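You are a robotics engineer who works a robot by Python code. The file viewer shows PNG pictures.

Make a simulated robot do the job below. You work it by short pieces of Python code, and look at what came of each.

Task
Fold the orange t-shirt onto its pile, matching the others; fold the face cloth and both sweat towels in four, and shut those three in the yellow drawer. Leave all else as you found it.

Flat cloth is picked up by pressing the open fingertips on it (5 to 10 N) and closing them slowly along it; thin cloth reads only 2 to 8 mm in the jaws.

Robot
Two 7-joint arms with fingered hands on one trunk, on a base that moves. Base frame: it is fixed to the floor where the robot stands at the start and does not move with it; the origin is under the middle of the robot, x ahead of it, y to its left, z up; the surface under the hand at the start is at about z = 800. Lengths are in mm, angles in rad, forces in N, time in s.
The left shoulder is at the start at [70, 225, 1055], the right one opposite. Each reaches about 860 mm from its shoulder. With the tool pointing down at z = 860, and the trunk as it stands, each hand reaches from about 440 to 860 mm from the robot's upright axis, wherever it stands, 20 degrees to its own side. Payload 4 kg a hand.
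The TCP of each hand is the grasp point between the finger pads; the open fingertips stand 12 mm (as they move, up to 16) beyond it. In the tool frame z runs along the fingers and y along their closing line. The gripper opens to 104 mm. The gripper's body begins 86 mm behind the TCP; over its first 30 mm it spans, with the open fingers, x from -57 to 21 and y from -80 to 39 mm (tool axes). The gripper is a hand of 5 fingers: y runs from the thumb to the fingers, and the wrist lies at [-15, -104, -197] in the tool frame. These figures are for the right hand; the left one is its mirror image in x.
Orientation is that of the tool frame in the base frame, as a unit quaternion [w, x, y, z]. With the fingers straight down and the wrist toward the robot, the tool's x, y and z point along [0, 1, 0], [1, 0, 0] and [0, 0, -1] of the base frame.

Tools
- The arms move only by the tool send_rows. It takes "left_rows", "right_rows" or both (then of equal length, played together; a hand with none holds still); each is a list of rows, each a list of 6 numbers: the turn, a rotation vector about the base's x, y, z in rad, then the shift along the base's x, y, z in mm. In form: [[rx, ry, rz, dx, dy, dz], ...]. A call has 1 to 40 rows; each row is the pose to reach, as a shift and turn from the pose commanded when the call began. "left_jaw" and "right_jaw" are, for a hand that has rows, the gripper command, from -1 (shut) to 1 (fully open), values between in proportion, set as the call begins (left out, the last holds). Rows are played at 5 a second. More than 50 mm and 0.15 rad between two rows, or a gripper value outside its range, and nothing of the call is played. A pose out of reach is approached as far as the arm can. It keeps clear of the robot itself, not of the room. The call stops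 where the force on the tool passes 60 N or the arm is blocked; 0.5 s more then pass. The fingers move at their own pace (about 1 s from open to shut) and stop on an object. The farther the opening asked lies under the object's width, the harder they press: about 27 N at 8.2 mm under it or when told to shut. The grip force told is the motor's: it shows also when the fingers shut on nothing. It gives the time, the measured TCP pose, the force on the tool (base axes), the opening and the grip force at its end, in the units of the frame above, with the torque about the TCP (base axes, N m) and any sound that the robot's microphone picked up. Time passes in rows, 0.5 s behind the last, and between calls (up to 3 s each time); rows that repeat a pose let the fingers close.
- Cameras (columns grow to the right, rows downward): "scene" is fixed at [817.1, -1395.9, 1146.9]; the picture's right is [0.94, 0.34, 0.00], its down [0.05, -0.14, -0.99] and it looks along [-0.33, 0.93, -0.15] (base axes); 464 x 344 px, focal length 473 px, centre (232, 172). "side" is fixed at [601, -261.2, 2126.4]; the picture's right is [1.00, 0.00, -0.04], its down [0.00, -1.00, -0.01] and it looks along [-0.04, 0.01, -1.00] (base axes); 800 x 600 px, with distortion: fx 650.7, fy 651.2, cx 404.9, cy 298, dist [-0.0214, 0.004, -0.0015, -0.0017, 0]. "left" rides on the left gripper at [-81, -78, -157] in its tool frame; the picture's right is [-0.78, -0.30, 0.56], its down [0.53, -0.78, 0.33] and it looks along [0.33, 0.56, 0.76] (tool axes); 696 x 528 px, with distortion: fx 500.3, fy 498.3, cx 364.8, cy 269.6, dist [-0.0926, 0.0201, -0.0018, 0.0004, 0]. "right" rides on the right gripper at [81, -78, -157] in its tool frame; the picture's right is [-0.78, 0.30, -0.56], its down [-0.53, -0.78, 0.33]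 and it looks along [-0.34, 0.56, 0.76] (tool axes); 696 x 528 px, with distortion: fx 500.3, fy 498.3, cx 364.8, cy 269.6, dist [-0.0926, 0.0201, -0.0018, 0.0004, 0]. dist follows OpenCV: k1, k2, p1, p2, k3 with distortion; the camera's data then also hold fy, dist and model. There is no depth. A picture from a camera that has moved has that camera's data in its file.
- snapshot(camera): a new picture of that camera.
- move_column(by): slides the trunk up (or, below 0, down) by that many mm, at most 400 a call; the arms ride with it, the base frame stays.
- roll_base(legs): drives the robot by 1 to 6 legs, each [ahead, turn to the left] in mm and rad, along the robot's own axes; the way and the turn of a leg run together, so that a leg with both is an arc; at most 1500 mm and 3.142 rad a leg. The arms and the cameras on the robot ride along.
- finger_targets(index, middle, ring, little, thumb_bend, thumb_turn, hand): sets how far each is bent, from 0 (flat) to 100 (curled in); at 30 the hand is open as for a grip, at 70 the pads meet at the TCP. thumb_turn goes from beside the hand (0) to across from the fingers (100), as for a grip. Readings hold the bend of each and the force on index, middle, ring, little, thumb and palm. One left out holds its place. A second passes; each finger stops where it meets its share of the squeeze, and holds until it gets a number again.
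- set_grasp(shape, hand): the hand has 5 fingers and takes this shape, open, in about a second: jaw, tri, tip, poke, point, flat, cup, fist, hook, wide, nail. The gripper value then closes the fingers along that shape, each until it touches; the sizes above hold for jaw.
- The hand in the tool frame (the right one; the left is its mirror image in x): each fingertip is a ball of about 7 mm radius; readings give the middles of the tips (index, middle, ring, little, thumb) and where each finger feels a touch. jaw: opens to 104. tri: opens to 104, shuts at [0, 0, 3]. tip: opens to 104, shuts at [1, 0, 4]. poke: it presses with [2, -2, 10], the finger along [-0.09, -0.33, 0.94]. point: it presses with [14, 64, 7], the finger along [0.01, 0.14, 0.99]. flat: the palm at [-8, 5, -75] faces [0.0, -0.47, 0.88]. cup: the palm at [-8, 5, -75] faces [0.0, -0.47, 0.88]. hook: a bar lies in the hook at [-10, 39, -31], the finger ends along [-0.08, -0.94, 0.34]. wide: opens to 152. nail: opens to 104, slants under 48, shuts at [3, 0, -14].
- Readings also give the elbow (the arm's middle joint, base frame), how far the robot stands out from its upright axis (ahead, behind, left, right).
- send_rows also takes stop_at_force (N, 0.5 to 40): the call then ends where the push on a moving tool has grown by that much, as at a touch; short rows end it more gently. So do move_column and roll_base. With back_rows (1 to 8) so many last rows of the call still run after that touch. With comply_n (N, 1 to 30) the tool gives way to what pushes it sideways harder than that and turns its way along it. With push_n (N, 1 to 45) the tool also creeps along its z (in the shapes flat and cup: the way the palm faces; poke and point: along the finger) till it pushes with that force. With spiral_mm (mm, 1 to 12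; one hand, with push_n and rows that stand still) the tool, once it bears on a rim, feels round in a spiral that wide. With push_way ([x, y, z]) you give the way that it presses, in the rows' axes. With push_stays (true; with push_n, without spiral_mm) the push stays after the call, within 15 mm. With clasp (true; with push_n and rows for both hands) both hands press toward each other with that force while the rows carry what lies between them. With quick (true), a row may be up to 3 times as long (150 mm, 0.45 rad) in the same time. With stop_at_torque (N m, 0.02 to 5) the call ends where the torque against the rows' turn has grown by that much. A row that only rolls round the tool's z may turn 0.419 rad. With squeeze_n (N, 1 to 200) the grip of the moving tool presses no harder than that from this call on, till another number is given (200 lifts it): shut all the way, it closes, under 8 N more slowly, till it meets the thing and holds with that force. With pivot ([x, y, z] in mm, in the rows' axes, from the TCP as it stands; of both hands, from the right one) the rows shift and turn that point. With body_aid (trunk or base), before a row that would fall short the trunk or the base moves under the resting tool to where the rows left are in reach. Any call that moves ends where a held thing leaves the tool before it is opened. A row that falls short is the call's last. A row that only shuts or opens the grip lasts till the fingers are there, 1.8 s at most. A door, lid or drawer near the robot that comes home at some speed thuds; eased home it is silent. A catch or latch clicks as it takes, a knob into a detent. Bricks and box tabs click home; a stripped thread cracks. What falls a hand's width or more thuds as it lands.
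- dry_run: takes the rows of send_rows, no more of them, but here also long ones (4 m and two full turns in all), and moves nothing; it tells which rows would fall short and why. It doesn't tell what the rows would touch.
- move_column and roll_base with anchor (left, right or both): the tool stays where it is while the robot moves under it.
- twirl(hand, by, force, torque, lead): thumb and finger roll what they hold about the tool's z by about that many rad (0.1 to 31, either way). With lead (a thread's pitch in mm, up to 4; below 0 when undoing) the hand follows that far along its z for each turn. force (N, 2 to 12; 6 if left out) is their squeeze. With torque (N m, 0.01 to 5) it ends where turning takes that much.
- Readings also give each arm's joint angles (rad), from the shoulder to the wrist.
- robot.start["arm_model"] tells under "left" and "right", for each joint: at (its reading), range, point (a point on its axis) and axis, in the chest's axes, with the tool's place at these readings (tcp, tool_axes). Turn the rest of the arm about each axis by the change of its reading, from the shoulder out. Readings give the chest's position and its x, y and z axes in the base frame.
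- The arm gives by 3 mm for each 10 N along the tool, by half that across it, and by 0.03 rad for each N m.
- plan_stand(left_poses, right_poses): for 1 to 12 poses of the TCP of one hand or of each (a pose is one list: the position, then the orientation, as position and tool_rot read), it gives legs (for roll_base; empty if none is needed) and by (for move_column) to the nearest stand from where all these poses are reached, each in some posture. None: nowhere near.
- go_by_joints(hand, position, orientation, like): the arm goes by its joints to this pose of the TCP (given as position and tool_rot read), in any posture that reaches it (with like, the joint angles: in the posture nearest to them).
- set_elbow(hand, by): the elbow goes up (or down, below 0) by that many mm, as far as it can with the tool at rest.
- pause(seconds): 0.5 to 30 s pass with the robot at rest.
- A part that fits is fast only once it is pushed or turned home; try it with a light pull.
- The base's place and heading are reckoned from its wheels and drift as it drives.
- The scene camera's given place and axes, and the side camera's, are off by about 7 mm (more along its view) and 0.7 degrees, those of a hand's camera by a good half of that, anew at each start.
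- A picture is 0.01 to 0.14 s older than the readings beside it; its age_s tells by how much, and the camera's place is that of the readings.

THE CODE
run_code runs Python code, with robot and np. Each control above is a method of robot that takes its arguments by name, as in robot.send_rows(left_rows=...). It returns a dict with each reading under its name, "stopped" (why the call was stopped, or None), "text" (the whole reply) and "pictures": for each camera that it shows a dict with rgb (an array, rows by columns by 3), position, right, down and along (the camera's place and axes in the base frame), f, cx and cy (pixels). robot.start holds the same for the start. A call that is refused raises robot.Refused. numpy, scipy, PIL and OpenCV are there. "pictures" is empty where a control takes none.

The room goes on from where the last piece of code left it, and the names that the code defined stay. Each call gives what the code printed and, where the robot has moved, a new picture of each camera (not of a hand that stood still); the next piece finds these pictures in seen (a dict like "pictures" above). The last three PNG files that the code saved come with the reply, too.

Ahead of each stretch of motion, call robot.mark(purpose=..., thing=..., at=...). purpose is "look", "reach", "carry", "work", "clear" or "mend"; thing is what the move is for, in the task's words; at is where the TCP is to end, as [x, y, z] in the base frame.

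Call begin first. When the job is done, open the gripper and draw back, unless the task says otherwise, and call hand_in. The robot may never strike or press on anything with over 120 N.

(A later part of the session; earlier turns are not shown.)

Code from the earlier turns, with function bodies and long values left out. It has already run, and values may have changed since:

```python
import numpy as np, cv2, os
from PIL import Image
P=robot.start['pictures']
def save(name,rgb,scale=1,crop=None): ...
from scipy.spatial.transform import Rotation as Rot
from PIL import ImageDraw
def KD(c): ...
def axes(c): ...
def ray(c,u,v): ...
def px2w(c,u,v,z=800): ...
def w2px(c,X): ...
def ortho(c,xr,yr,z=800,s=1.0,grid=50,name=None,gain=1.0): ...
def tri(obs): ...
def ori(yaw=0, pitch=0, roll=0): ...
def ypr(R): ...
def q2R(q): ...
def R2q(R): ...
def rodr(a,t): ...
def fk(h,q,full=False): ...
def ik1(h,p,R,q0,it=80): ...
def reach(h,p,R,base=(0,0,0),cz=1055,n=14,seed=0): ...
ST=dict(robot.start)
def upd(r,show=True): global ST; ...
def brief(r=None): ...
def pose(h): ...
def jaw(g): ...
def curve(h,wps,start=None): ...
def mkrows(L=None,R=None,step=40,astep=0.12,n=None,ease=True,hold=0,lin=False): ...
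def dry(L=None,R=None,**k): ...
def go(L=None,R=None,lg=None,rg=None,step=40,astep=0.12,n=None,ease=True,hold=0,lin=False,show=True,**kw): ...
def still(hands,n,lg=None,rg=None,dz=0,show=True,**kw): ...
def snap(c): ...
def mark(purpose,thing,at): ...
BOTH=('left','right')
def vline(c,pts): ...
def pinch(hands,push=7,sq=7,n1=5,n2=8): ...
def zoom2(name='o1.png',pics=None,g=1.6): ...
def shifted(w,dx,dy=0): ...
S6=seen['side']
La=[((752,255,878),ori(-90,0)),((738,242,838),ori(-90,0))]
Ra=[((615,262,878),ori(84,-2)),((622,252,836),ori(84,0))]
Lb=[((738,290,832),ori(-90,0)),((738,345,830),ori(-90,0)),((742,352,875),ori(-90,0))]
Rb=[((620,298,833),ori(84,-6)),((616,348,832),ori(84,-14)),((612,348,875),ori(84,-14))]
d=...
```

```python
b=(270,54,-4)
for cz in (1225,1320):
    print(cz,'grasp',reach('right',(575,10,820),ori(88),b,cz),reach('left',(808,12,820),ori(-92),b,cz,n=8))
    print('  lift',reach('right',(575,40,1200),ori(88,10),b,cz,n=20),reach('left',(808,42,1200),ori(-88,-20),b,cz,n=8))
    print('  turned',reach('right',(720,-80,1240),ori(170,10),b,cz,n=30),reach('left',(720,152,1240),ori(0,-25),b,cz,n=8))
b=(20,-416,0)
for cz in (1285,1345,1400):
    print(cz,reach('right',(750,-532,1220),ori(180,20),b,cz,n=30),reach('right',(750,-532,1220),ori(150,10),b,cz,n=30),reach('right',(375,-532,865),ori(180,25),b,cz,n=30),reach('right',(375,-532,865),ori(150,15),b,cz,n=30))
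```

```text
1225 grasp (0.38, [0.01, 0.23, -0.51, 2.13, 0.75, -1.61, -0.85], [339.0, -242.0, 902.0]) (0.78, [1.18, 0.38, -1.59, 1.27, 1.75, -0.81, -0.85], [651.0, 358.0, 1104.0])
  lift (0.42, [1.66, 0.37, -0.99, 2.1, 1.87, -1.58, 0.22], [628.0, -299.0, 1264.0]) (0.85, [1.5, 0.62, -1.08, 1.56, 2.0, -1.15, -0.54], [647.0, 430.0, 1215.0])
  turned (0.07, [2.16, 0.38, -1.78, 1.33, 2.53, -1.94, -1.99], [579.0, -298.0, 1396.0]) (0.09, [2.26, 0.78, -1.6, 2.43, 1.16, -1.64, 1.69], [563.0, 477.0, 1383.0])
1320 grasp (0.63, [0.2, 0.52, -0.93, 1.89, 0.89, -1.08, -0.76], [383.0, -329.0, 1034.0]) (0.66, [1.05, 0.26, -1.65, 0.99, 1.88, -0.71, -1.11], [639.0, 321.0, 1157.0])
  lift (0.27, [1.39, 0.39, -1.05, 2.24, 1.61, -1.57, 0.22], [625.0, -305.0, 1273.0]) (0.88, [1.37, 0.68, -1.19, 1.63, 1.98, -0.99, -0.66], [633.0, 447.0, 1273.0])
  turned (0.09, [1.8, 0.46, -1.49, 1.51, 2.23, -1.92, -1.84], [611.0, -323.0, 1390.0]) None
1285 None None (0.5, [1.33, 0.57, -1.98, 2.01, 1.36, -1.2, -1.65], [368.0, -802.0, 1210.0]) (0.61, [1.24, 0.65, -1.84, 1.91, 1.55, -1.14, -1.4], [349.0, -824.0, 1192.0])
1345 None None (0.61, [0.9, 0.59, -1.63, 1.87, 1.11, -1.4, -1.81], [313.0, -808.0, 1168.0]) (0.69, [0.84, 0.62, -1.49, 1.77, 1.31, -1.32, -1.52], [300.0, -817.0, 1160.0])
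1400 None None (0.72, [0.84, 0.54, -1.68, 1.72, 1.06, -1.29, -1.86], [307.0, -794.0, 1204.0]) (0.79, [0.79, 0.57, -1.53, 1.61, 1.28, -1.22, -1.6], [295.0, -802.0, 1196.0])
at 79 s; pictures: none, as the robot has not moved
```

```python
Lw=[((800,200,905),ori(-90)),((808,30,880),ori(-92)),((808,12,816),ori(-92))]
Rw=[((595,150,910),ori(20)),((580,25,885),ori(-45)),((580,12,816),ori(-55))]
Ll=[((808,-20,950),ori(-90,-8)),((808,-90,1090),ori(-88,-16)),((808,-150,1240),ori(-85,-22))]
Rl=[((580,-20,950),ori(-55,-5)),((580,-90,1090),ori(-55,-12)),((580,-150,1240),ori(-55,-20))]
def drylong(L,R):
    out={}
    for h,w in (('left',L),('right',R)):
        if w is None: continue
        p0,R_0=pose(h); out[h+'_rows']=[list(map(float,np.r_[Rot.from_matrix(Rm@R_0.T).as_rotvec(),np.array(p)-p0])) for p,Rm in w]
    r=robot.dry_run(**out); print(r['text'].split('\nleft fingertips')[0].split('\nright fingertips')[0]); return r
drylong(Lw+Ll,Rw+Rl)
for cz in (1225,1285,1345):
    for b in ((270,54,-4),(190,60,-12)):
        print(cz,b,[ (lambda z: z and z[0])(reach('right',p,R_,b,cz,n=16)) for p,R_ in Rw[2:]+Rl],[ (lambda z: z and z[0])(reach('left',p,R_,b,cz,n=8)) for p,R_ in Lw[2:]+Ll])
```

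```text
right hand would fall short: row 4, 5, 6 (row 4: joint 6, 7 at its end (1 is at the shoulder); short by 116.0 mm and 0.087 rad; another posture of the arm reaches the last pose; with body_aid the robot looks for a place from which the rows are in reach)
1225 (270, 54, -4) [0.12, 0.0, 0.06, 0.1] [0.78, 0.84, 0.7, 0.51]
1225 (190, 60, -12) [0.28, 0.19, 0.34, 0.19] [0.81, 0.9, 0.79, 0.58]
1285 (270, 54, -4) [0.19, 0.07, 0.01, 0.0] [0.71, 0.81, 0.72, 0.53]
1285 (190, 60, -12) [0.28, 0.19, 0.25, 0.18] [0.72, 0.87, 0.8, 0.63]
1345 (270, 54, -4) [0.29, 0.11, 0.03, None] [0.61, 0.77, 0.72, 0.57]
1345 (190, 60, -12) [0.33, 0.22, 0.11, 0.21] [0.36, 0.81, 0.79, 0.67]
at 79 s; pictures: scene, side
```

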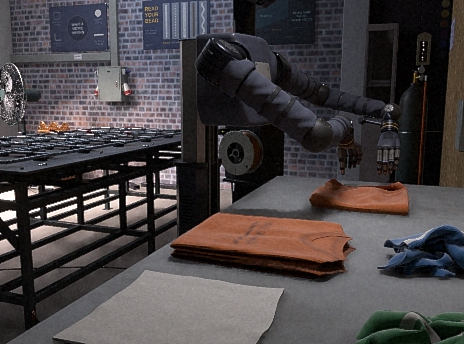

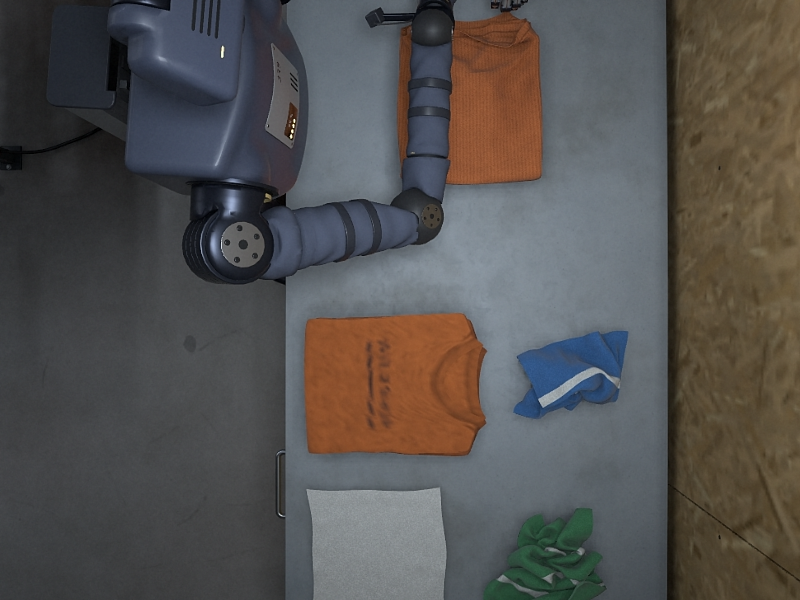

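```python
mark('reach','orange t-shirt',(808,12,820))
r=upd(robot.move_column(by=60),False)
r=upd(robot.roll_base(legs=[[-105,-0.2]]))
Lw=[((790,60,915),ori(-92)),((808,14,870),ori(-92)),((808,12,820),ori(-92))]
Rw=[((575,90,935),ori(0)),((580,18,880),ori(-55)),((580,12,820),ori(-62))]
Ll=[((808,-20,950),ori(-90,-8)),((808,-90,1090),ori(-88,-16)),((808,-150,1250),ori(-85,-22))]
Rl=[((580,-20,950),ori(-60,-5)),((580,-90,1090),ori(-55,-12)),((580,-150,1250),ori(-50,-20))]
drylong(Lw+Ll,Rw+Rl)
```

```text
t 82.2 stopped: None base [170.0, 67.2, -0.262] chest z 1284.5
  L [689.7 269.2 935.8] ypr [-101.7    0.3    0.2] F [-1.1 -1.3  1.7] gap 43.2 grip 0.1 ff [0.0, 0.0, 0.0, 0.0, 0.0, 0.0] elb [472.0, 534.0, 1197.0]
  R [561.9 290.5 935.6] ypr [ 72.4 -14.1  -0. ] F [-0.6  1.2  3.7] gap 43.5 grip 0.0 ff [0.1, 0.0, 0.1, 0.0, 0.0, 0.1] elb [445.0, -154.0, 1089.0]
every row is in reach
at 82 s; pictures: scene, right, left, side
```

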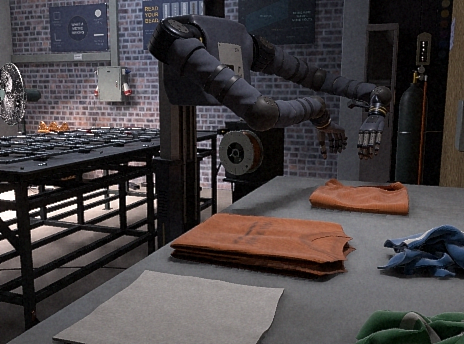

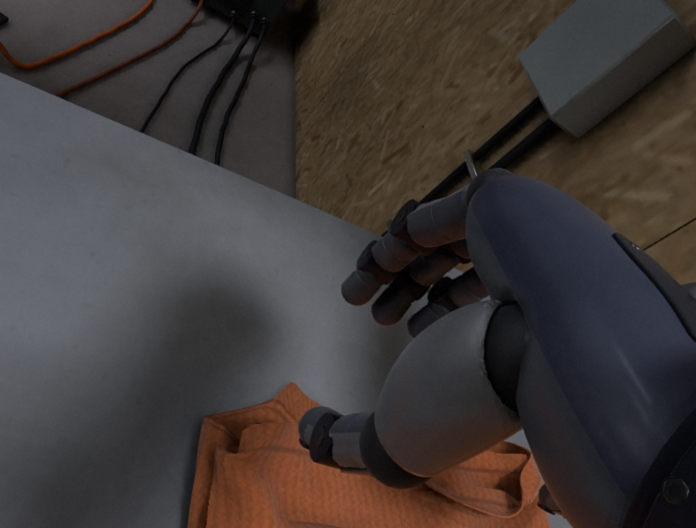

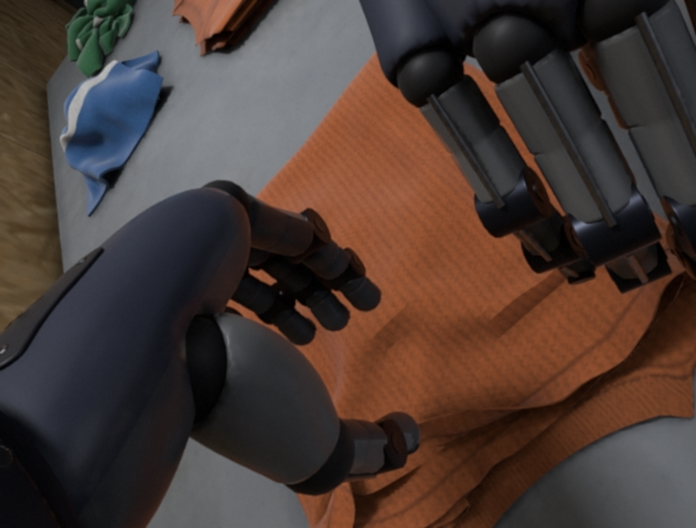

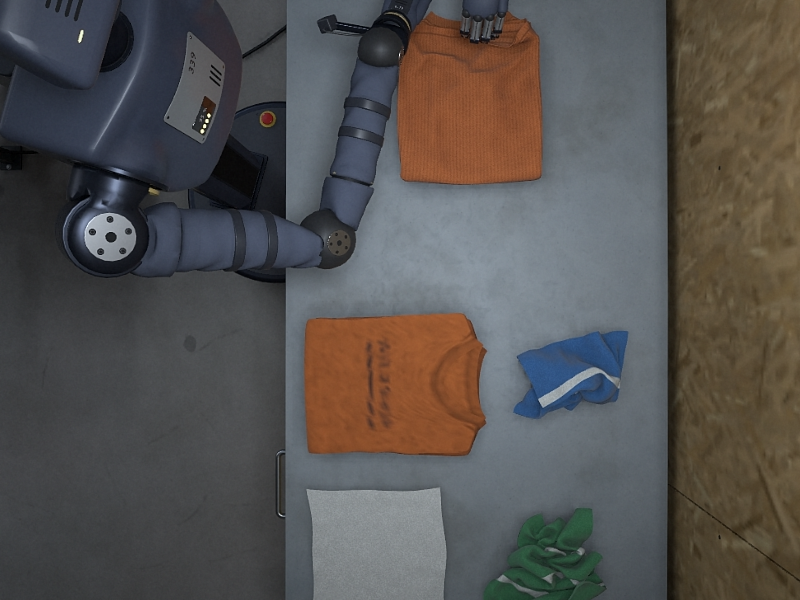

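```python
Lw=[((790,130,925),ori(-95)),((808,14,868),ori(-92))]
Rw=[((565,140,930),ori(5)),((582,14,868),ori(-62))]
r=go(Lw,Rw,lg=50,rg=50,astep=0.14)
P_=r['pictures']
ortho(P_['left'],(640,900),(-100,120),z=812,s=3.5,name='o1.png',gain=1.5,grid=20)
ortho(P_['right'],(480,740),(-100,120),z=812,s=3.5,name='o2.png',gain=1.5,grid=20)
ortho(S6,(480,900),(-100,120),z=812,s=3,name='o3.png',gain=1.3,grid=20)
```

```text
t 86.9 stopped: None base [170.0, 67.2, -0.262] chest z 1284.5
  L [809.5  14.3 867.3] ypr [-92.2   0.1  -0.1] F [-0.3 -0.1  2.6] gap 48.5 grip 0.2 ff [0.0, 0.0, 0.0, 0.0, 0.0, 0.0] elb [585.0, 301.0, 1126.0]
  R [583.5  13.6 867.4] ypr [-62.2  -0.2   0.2] F [ 2.7 -0.5 -1.6] gap 48.8 grip 0.0 ff [0.1, 0.1, 0.0, 0.1, 0.1, 0.0] elb [445.0, -201.0, 1093.1]
  >> left joints allow a turn about the tool's z of: [0.349, -2.443] | right joints allow a turn about the tool's z of: [0.698, -2.443]
Traceback (most recent call last):
  File "code39", line 6, in <module>
    ortho(P_['left'],(640,900),(-100,120),z=812,s=3.5,name='o1.png',gain=1.5,grid=20)
          ~~^^^^^^^^
KeyError: 'left'
at 87 s; pictures: scene, right, left, side
```

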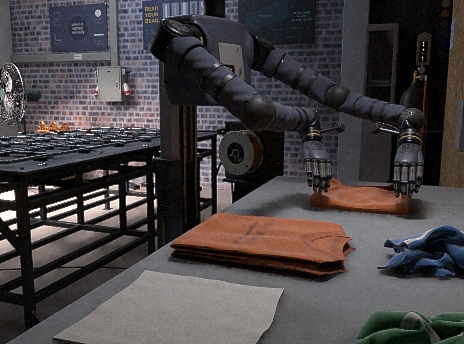

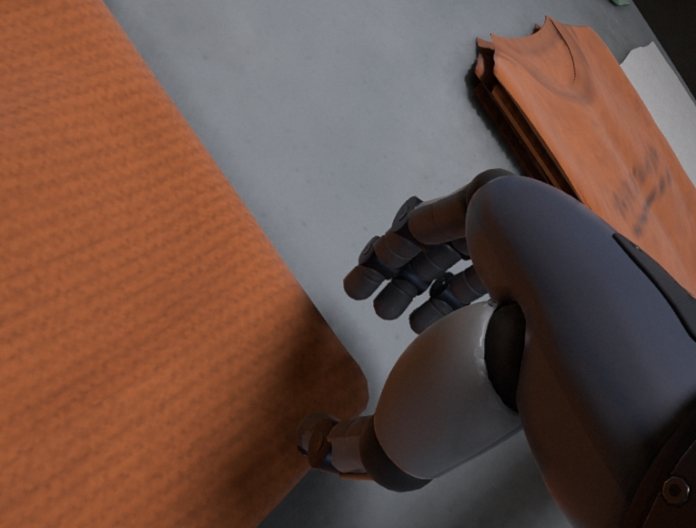

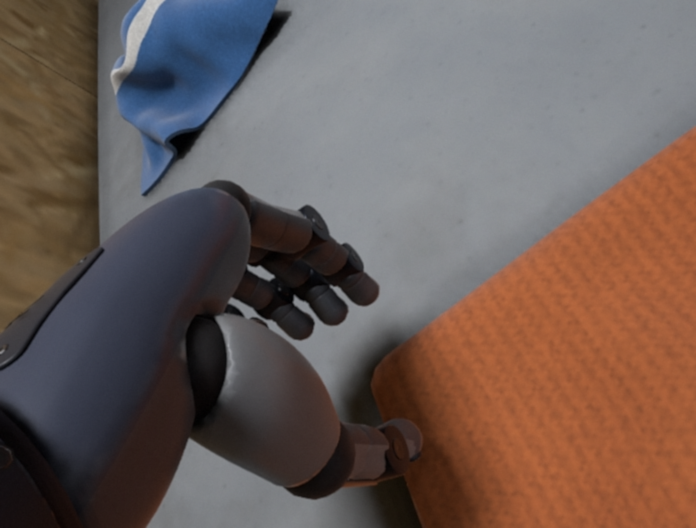

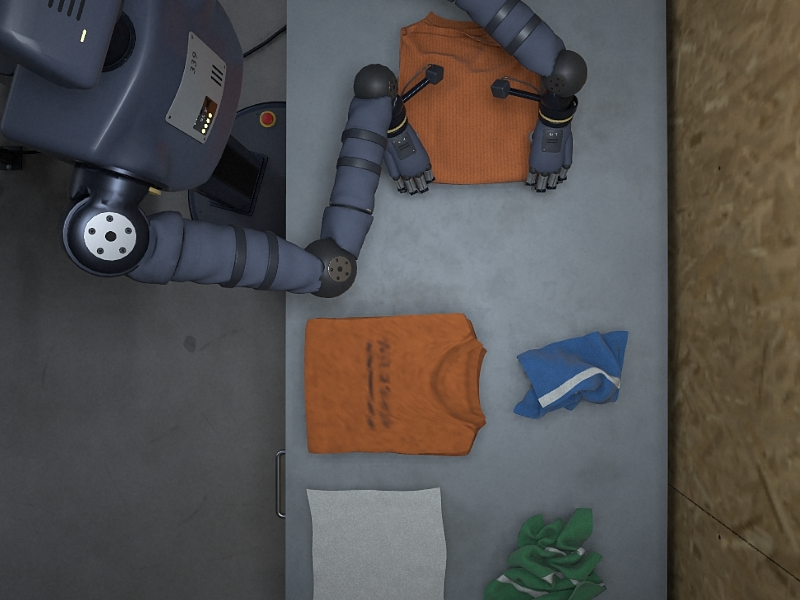

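```python
def tips(h):
    p,R_=pose(h); return np.array(ST[h+'_fingertips'])@R_.T+p
for z in (808,816):
    print(z,'L',px2w(seen['left'],390,352,z),px2w(seen['left'],540,240,z),px2w(seen['left'],372,385,z),'R',px2w(seen['right'],352,358,z),px2w(seen['right'],200,150,z),px2w(seen['right'],367,400,z),px2w(seen['right'],270,512,z))
print('side',px2w(S6,530,181,812),px2w(S6,470,184,812),px2w(S6,541,170,812))
print(tips('left'));print(tips('right'))
```

```text
808 L [826.3 -12.6 808. ] [733.8 -18.3 808. ] [842.8  -2.3 808. ] R [573.5 -24.2 808. ] [706.2 -17.2 808. ] [551.6 -17.3 808. ] [545.2  55.6 808. ]
816 L [822.8  -8.6 816. ] [733.7 -14.1 816. ] [838.7   1.3 816. ] R [575.1 -18.9 816. ] [702.9 -12.1 816. ] [554.  -12.3 816. ] [547.8  58.  816. ]
side [806.4  -9.9 812. ] [685.7 -15.4 812. ] [828.6  12.3 812. ]
[[802.4 -17.5 862.8]
 [819.4 -18.1 863.3]
 [836.1 -19.1 867.4]
 [851.6 -20.8 878.7]
 [812.2  46.8 864.8]]
[[604.1 -11.7 863.2]
 [588.7 -20.1 863.5]
 [573.3 -28.6 867.3]
 [561.9 -35.7 879.7]
 [568.9  42.8 864.4]]
at 87 s; pictures: none, as the robot has not moved
```

```python
Lw=[((810,10,830),ori(-92,7))]
Rw=[((580,-2,830),ori(-62,6))]
r=drylong(Lw+[((810,10,812),ori(-92,7))],Rw+[((580,-2,812),ori(-62,6))])
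if 'every row' in r['text']:
    go(Lw,Rw,step=20,show=False)
    r=pinch(BOTH,n1=7,n2=9)
    print(tips('left'));print(tips('right'))
    zoom2('o1.png',{h:snap(h) for h in BOTH})
```

```text
every row is in reach
t 93.8 stopped: None base [170.0, 67.2, -0.262] chest z 1284.5
  L [809.1  10.5 817.6] ypr [-91.9   6.9   0.2] F [-1.3 -1.7  7.3] gap 0.0 grip 6.2 ff [0.1, 0.0, 0.1, 0.0, 0.0, 0.0] elb [583.0, 259.0, 1118.0]
  R [579.    0.5 816.7] ypr [-61.7   6.2   0.2] F [ 1.7 -1.8  5.9] gap 0.0 grip 7.0 ff [0.1, 0.1, 0.0, 0.0, 0.0, 0.0] elb [426.0, -224.0, 1073.0]
  >> left joints allow a turn about the tool's z of: [0.175, -2.618] | right joints allow a turn about the tool's z of: [0.873, -4.363]
[[802.4   6.9 813.2]
 [819.5   5.7 812.4]
 [837.1   9.1 817.2]
 [851.8   6.1 829.1]
 [808.9  25.9 815.7]]
[[586.2   2.3 812.5]
 [569.5  -5.3 813.7]
 [554.1 -12.1 817.1]
 [543.1 -22.1 828.5]
 [570.   17.1 815.3]]
at 94 s; pictures: scene, right, left, side, o1.png
```

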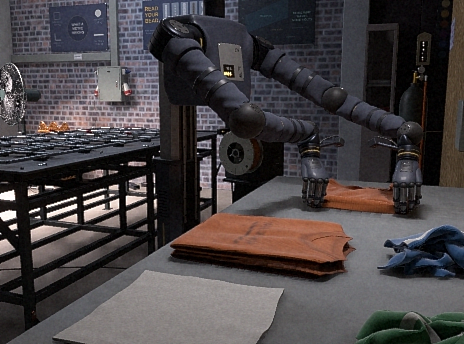

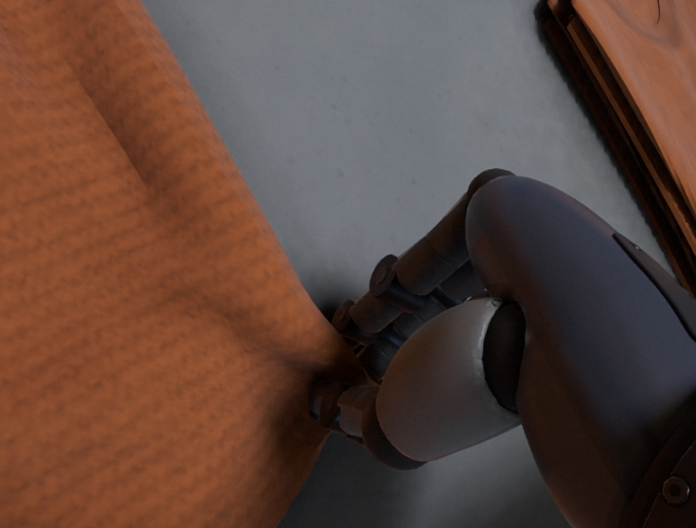

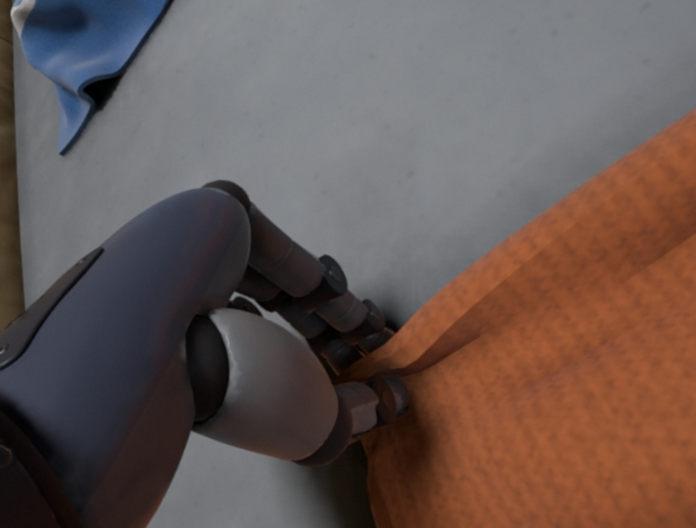

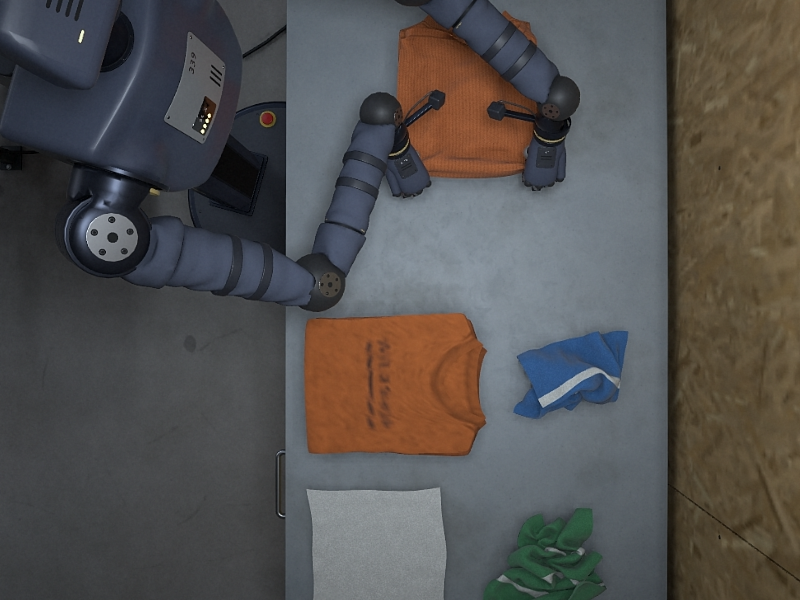

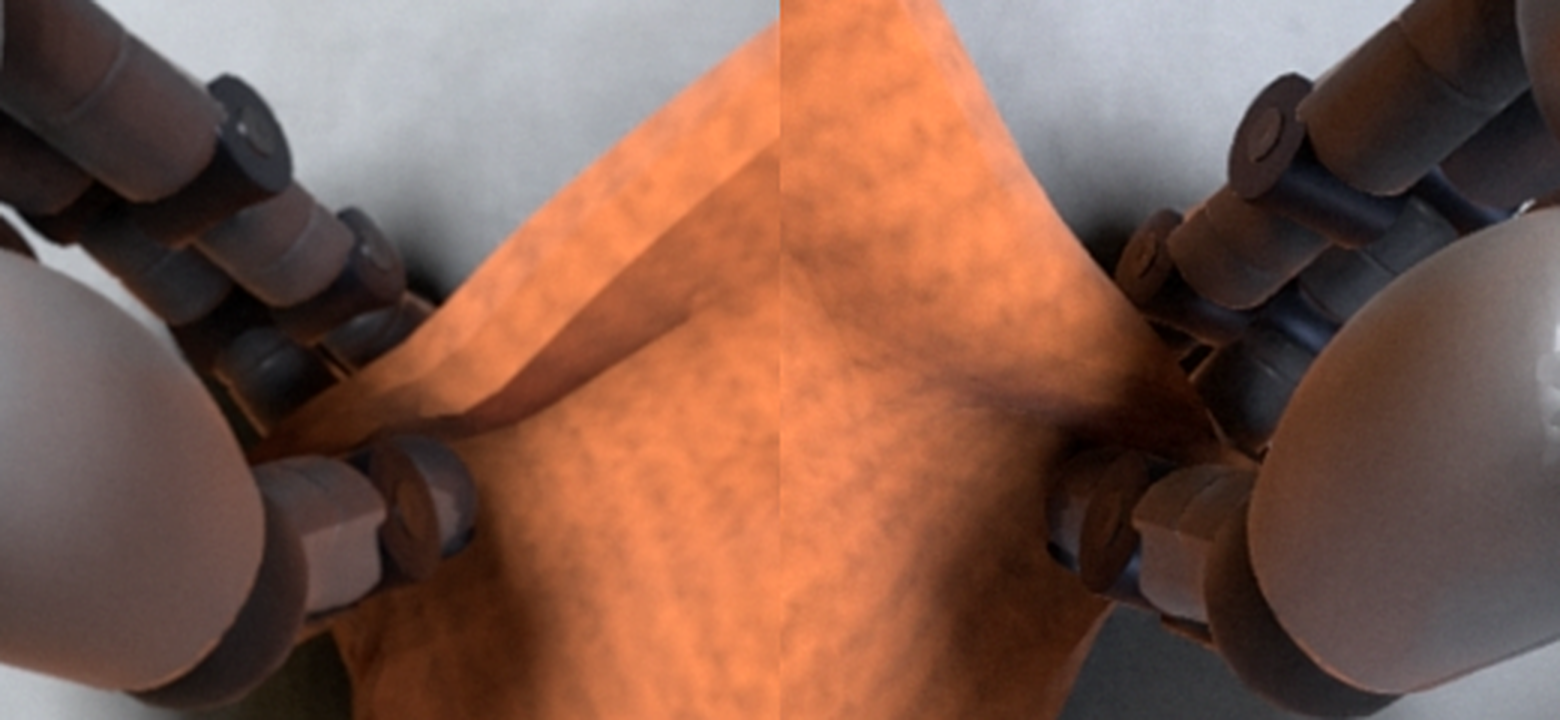

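```python
mark('carry','orange t-shirt',(375,-416,860))
Ll=[((809,0,900),ori(-91,-2)),((809,-40,1000),ori(-90,-10)),((809,-90,1110),ori(-88,-16))]
Rl=[((579,-6,900),ori(-62,0)),((579,-42,1000),ori(-60,-7)),((579,-90,1110),ori(-57,-13))]
d=dry(Ll,Rl,step=25)
if 'every row' in d['text']:
    r=go(Ll,Rl,step=25,squeeze_n=10)
```

```text
dry 16 rows: every row is in reach
left fingertips at the last pose, as now bent (base frame): [[803.0, -94.0, 1105.0], [820.0, -95.0, 1105.0], [837.0, -88.0, 1108.0], [852.0, -86.0, 1120.0], [808.0, -75.0, 1100.0]]
right fingertips at the last pose, as now bent (base frame): [[586.0, -89.0, 1102.0], [570.0, -98.0, 1102.0], [555.0, -105.0, 1106.0], [543.0, -113.0, 1118.0], [569.0, -76.0, 1099.0]]
t 98.5 stopped: None base [170.0, 67.2, -0.262] chest z 1284.9
  L [ 809.7  -88.3 1108. ] ypr [-88.1 -15.9  -0. ] F [-0.2 -1.2  1.2] gap 0.0 grip 10.1 ff [0.1, 0.0, 0.0, 0.0, 0.0, 0.1] elb [615.0, 288.0, 1194.0]
  R [ 579.5  -90.9 1105.3] ypr [-57.4 -12.8  -0.3] F [ 4.7 -0.6 -2.7] gap 0.0 grip 9.7 ff [0.0, 0.1, 0.0, 0.1, 0.1, 0.0] elb [471.0, -254.0, 1413.0]
  >> left joints allow a turn about the tool's z of: [0.698, -2.967] | right joints allow a turn about the tool's z of: [0.524, -5.411]
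at 99 s; pictures: scene, right, left, side
```

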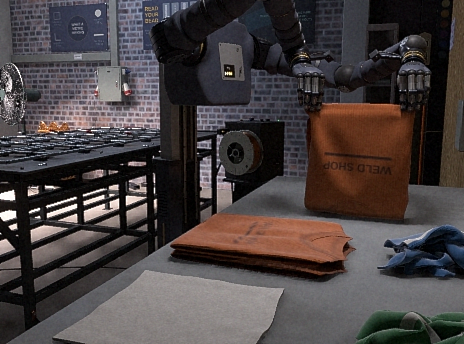

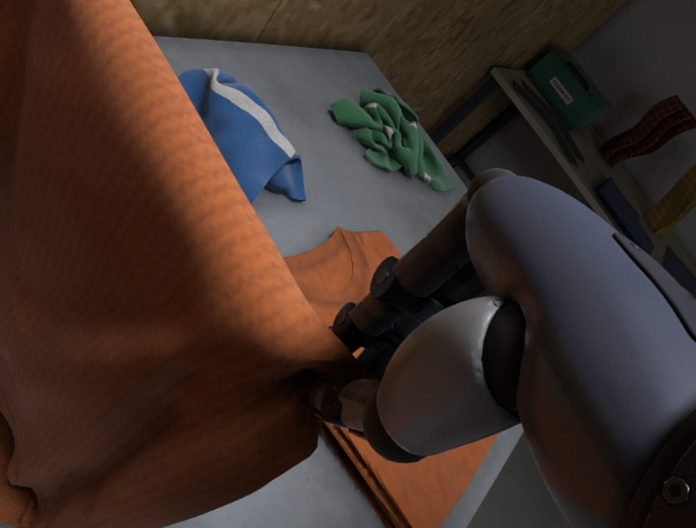

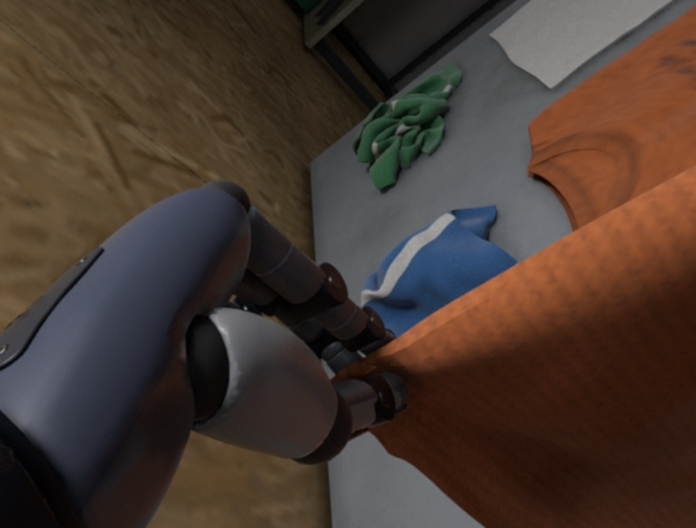

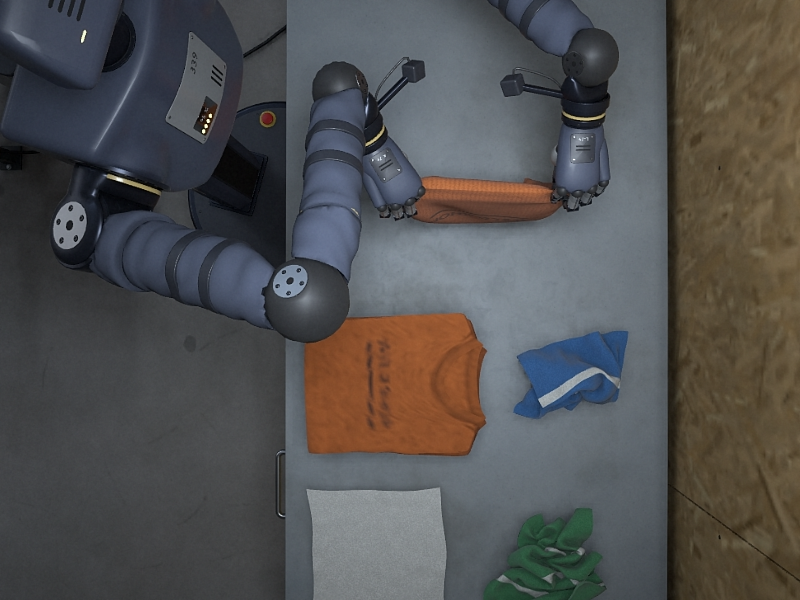

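```python
r=upd(robot.move_column(by=60),False)
def pairpath(c0,c1,a0,a1,half,Lo,Ro,n=4):
    L=[];R=[]
    for i in range(1,n+1):
        t=i/n; c=np.array(c0)*(1-t)+np.array(c1)*t; a=np.radians(a0*(1-t)+a1*t); v=half*np.array([np.cos(a),np.sin(a),0])
        L.append((c+v,ori(*(np.array(Lo[0])*(1-t)+np.array(Lo[1])*t)))); R.append((c-v,ori(*(np.array(Ro[0])*(1-t)+np.array(Ro[1])*t))))
    return L,R
Lw,Rw=pairpath((694.5,-90,1175),(740,-86,1235),0,75,115,((-88,-16),(-15,-28)),((-57,-13),(-5,-28)))
d=dry(Lw,Rw,step=20,astep=0.08)
if 'every row' in d['text']:
    r=go(Lw,Rw,step=20,astep=0.08)
```

```text
dry 20 rows: every row is in reach
left fingertips at the last pose, as now bent (base frame): [[773.0, 17.0, 1234.0], [779.0, 34.0, 1233.0], [777.0, 51.0, 1236.0], [777.0, 67.0, 1247.0], [759.0, 26.0, 1226.0]]
right fingertips at the last pose, as now bent (base frame): [[713.0, -191.0, 1233.0], [711.0, -209.0, 1233.0], [706.0, -225.0, 1235.0], [702.0, -238.0, 1247.0], [697.0, -196.0, 1224.0]]
t 105.0 stopped: None base [170.1, 67.2, -0.262] chest z 1345.2
  L [ 770.1   24.3 1235.4] ypr [-14.6 -28.   -0.1] F [ 3.3 -1.4 -2.1] gap 0.0 grip 10.1 ff [0.0, 0.0, 0.0, 0.0, 0.0, 0.1] elb [593.0, 372.0, 1239.0]
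  R [ 709.5 -197.5 1235.5] ypr [ -4.8 -28.2   0.2] F [ 1.2  1.2 -0.2] gap 0.0 grip 9.9 ff [0.0, 0.0, 0.0, 0.0, 0.0, 0.0] elb [343.0, -425.0, 1471.0]
  >> left joints allow a turn about the tool's z of: [4.189, -0.524] | right joints allow a turn about the tool's z of: [1.92, -0.873]
at 105 s; pictures: scene, right, left, side
```

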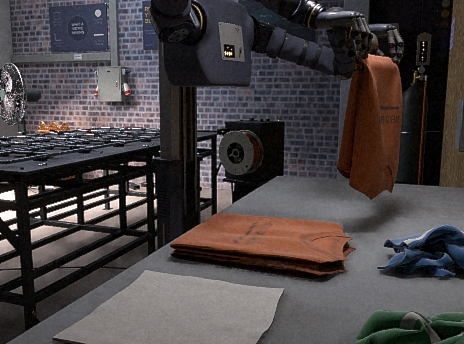

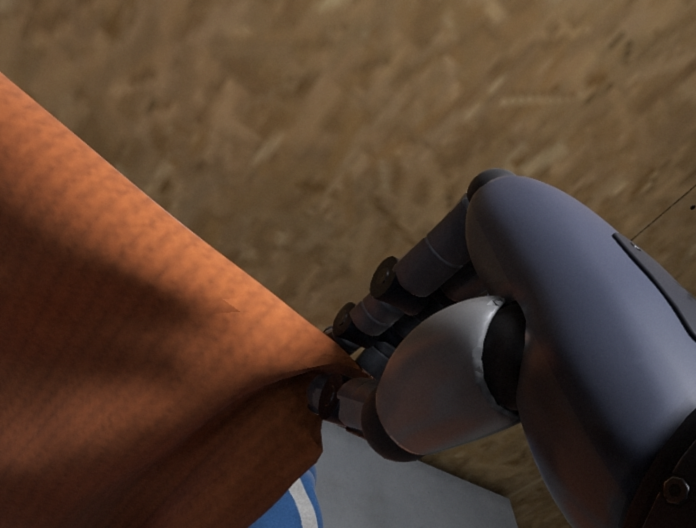

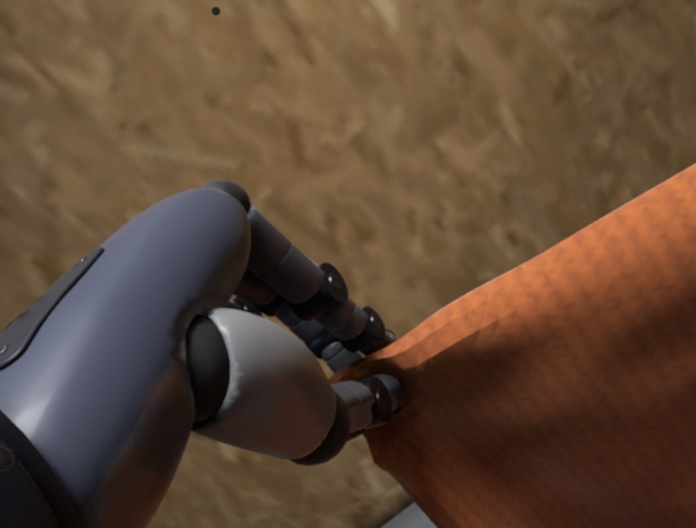

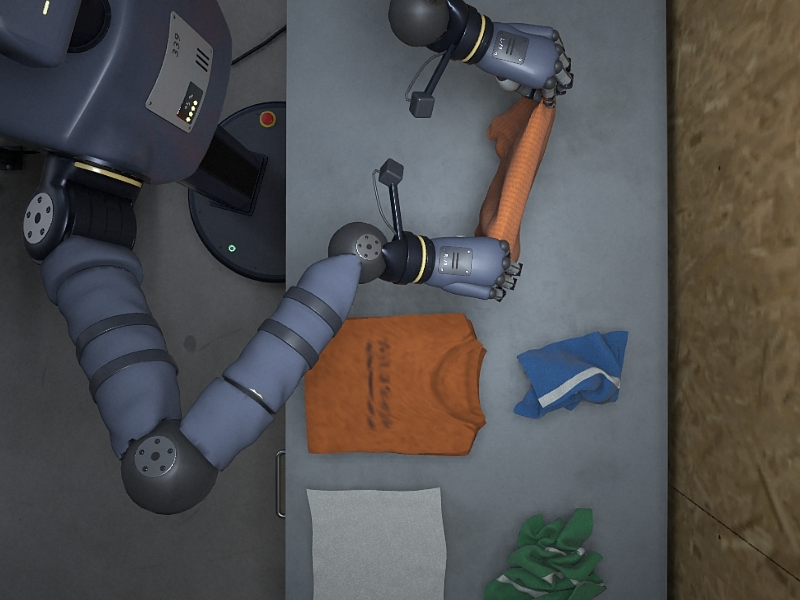

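```python
save('o1.png',np.clip(seen['scene']['rgb']*2.0,0,255),6,(300,30,440,220))
save('o2.png',np.clip(seen['side']['rgb']*1.4,0,255),5,(440,70,600,290))
```

```text
at 105 s; pictures: o1.png, o2.png
```

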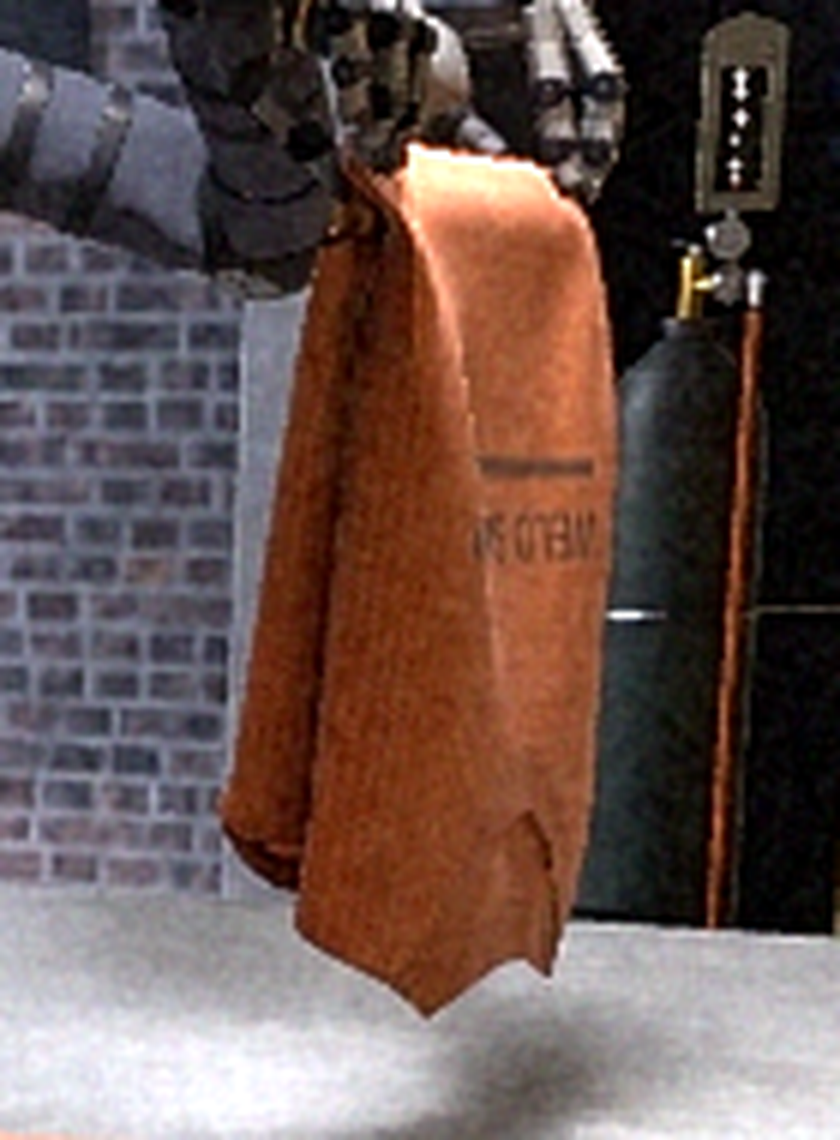

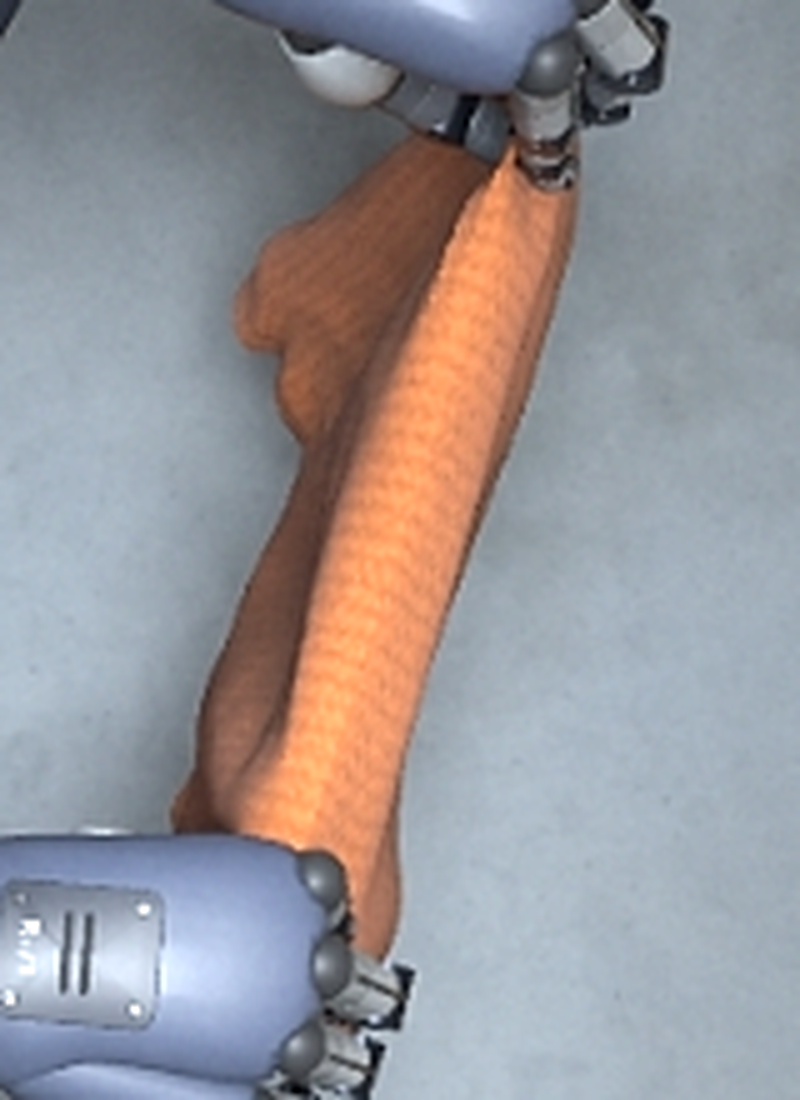

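```python
def legs_to(x,y,th,reverse=False):
    bx,by,bh=ST['robot x, y, heading']
    dx,dy=x-bx,y-by; dist=float(np.hypot(dx,dy)); a=np.arctan2(-dy,-dx) if reverse else np.arctan2(dy,dx)
    wrap=lambda t:float((t+np.pi)%(2*np.pi)-np.pi)
    return [[0,wrap(a-bh)],[-dist if reverse else dist,0],[0,wrap(np.radians(th)-a)]]
lg_=legs_to(20,-416,0,True); print(lg_)
r=upd(robot.roll_base(legs=lg_))
```

```text
[[0, 1.5316092296408303], [-505.97653107629407, 0], [0, -1.26960922964083]]
t 116.7 stopped: None base [18.3, -418.5, -0.01] chest z 1345.1
  L [ 610.8 -308.7 1235.5] ypr [ -0.1 -28.   -0.1] F [ 1.9 -0.4 -2. ] gap 0.0 grip 9.9 ff [0.0, 0.0, 0.1, 0.0, 0.0, 0.0] elb [349.0, -18.0, 1239.0]
  R [ 608.5 -538.2 1234.7] ypr [  9.9 -28.1   0.2] F [ 2.5  0.2 -0.1] gap 0.0 grip 10.0 ff [0.1, 0.1, 0.1, 0.0, 0.1, 0.0] elb [312.0, -853.0, 1469.0]
at 117 s; pictures: scene, right, left, side
```

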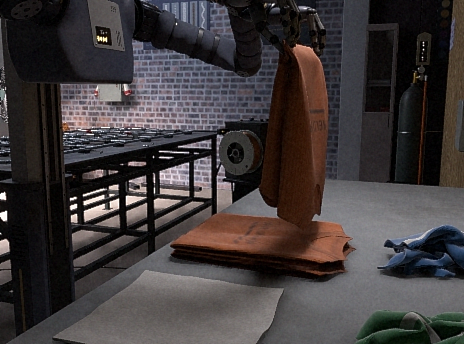

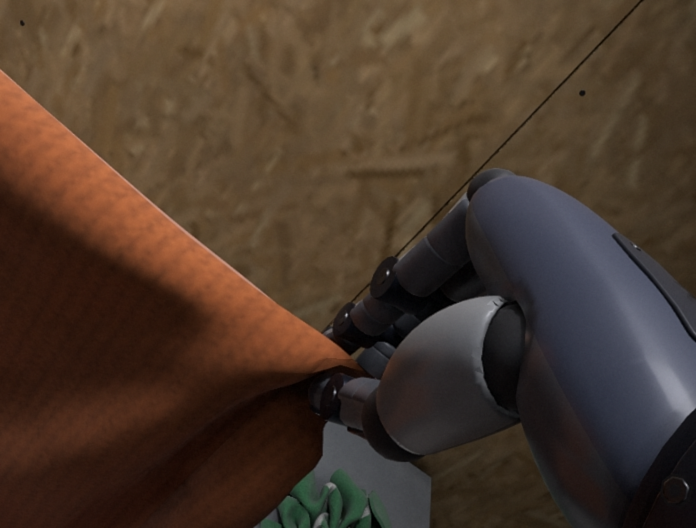

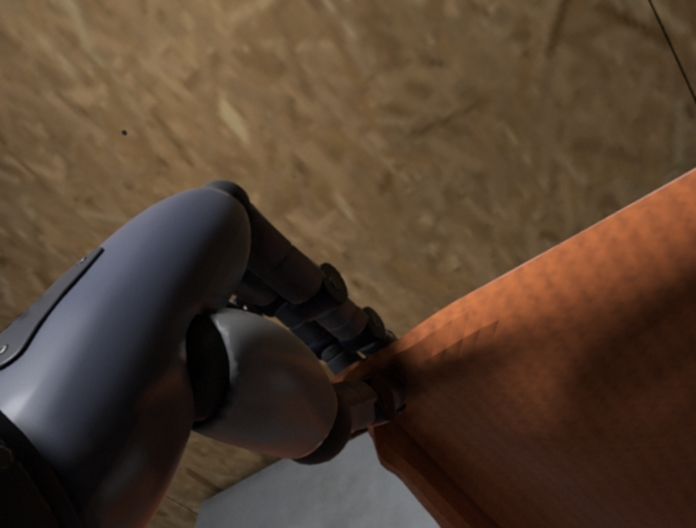

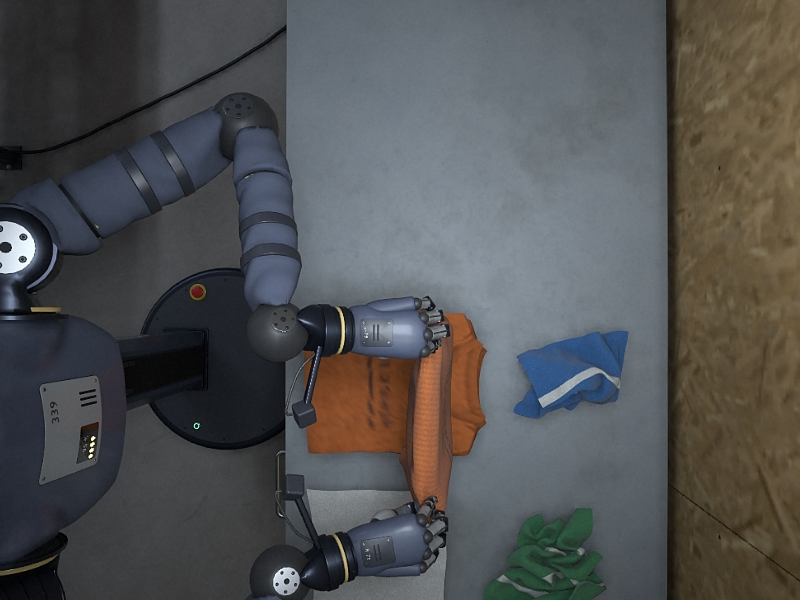

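```python
def keypts(h,st=None):
    st=st or ST
    p=np.array(st[h+'_position'],float);R_=q2R(st[h+'_tool_rot']); s=1 if h=='right' else -1
    return dict(wrist=p+R_@np.array([-15*s,-104,-197]),cam=p+R_@np.array([81*s,-78,-157]),tcp=p,elbow=np.array(st[h+'_elbow'],float))
def overlay(c,st=None,name='o1.png',crop=None,scale=3,extra=()):
    st=st or ST
    a=np.clip(c['rgb']*1.5,0,255).astype(np.uint8); crop=crop or (0,0,a.shape[1],a.shape[0])
    I=Image.fromarray(a[crop[1]:crop[3],crop[0]:crop[2]]); I=I.resize((I.width*scale,I.height*scale),Image.LANCZOS); d=ImageDraw.Draw(I)
    pts=list(extra)
    for h in BOTH:
        pts+=list(keypts(h,st).values())
        p=np.array(st[h+'_position'],float);R_=q2R(st[h+'_tool_rot']); pts+=list(np.array(st[h+'_fingertips'])@R_.T+p)
    for X in pts:
        u,v=(w2px(c,X)[0]-crop[:2]+0.5)*scale; d.line([(u-6,v),(u+6,v)],fill=(0,255,0)); d.line([(u,v-6),(u,v+6)],fill=(0,255,0))
    I.save(name)
overlay(seen['side'],crop=(200,270,520,600),scale=3)
overlay(P['side'],robot.start,'o2.png',crop=(190,0,510,350),scale=3)
```

```text
at 117 s; pictures: o1.png, o2.png
```

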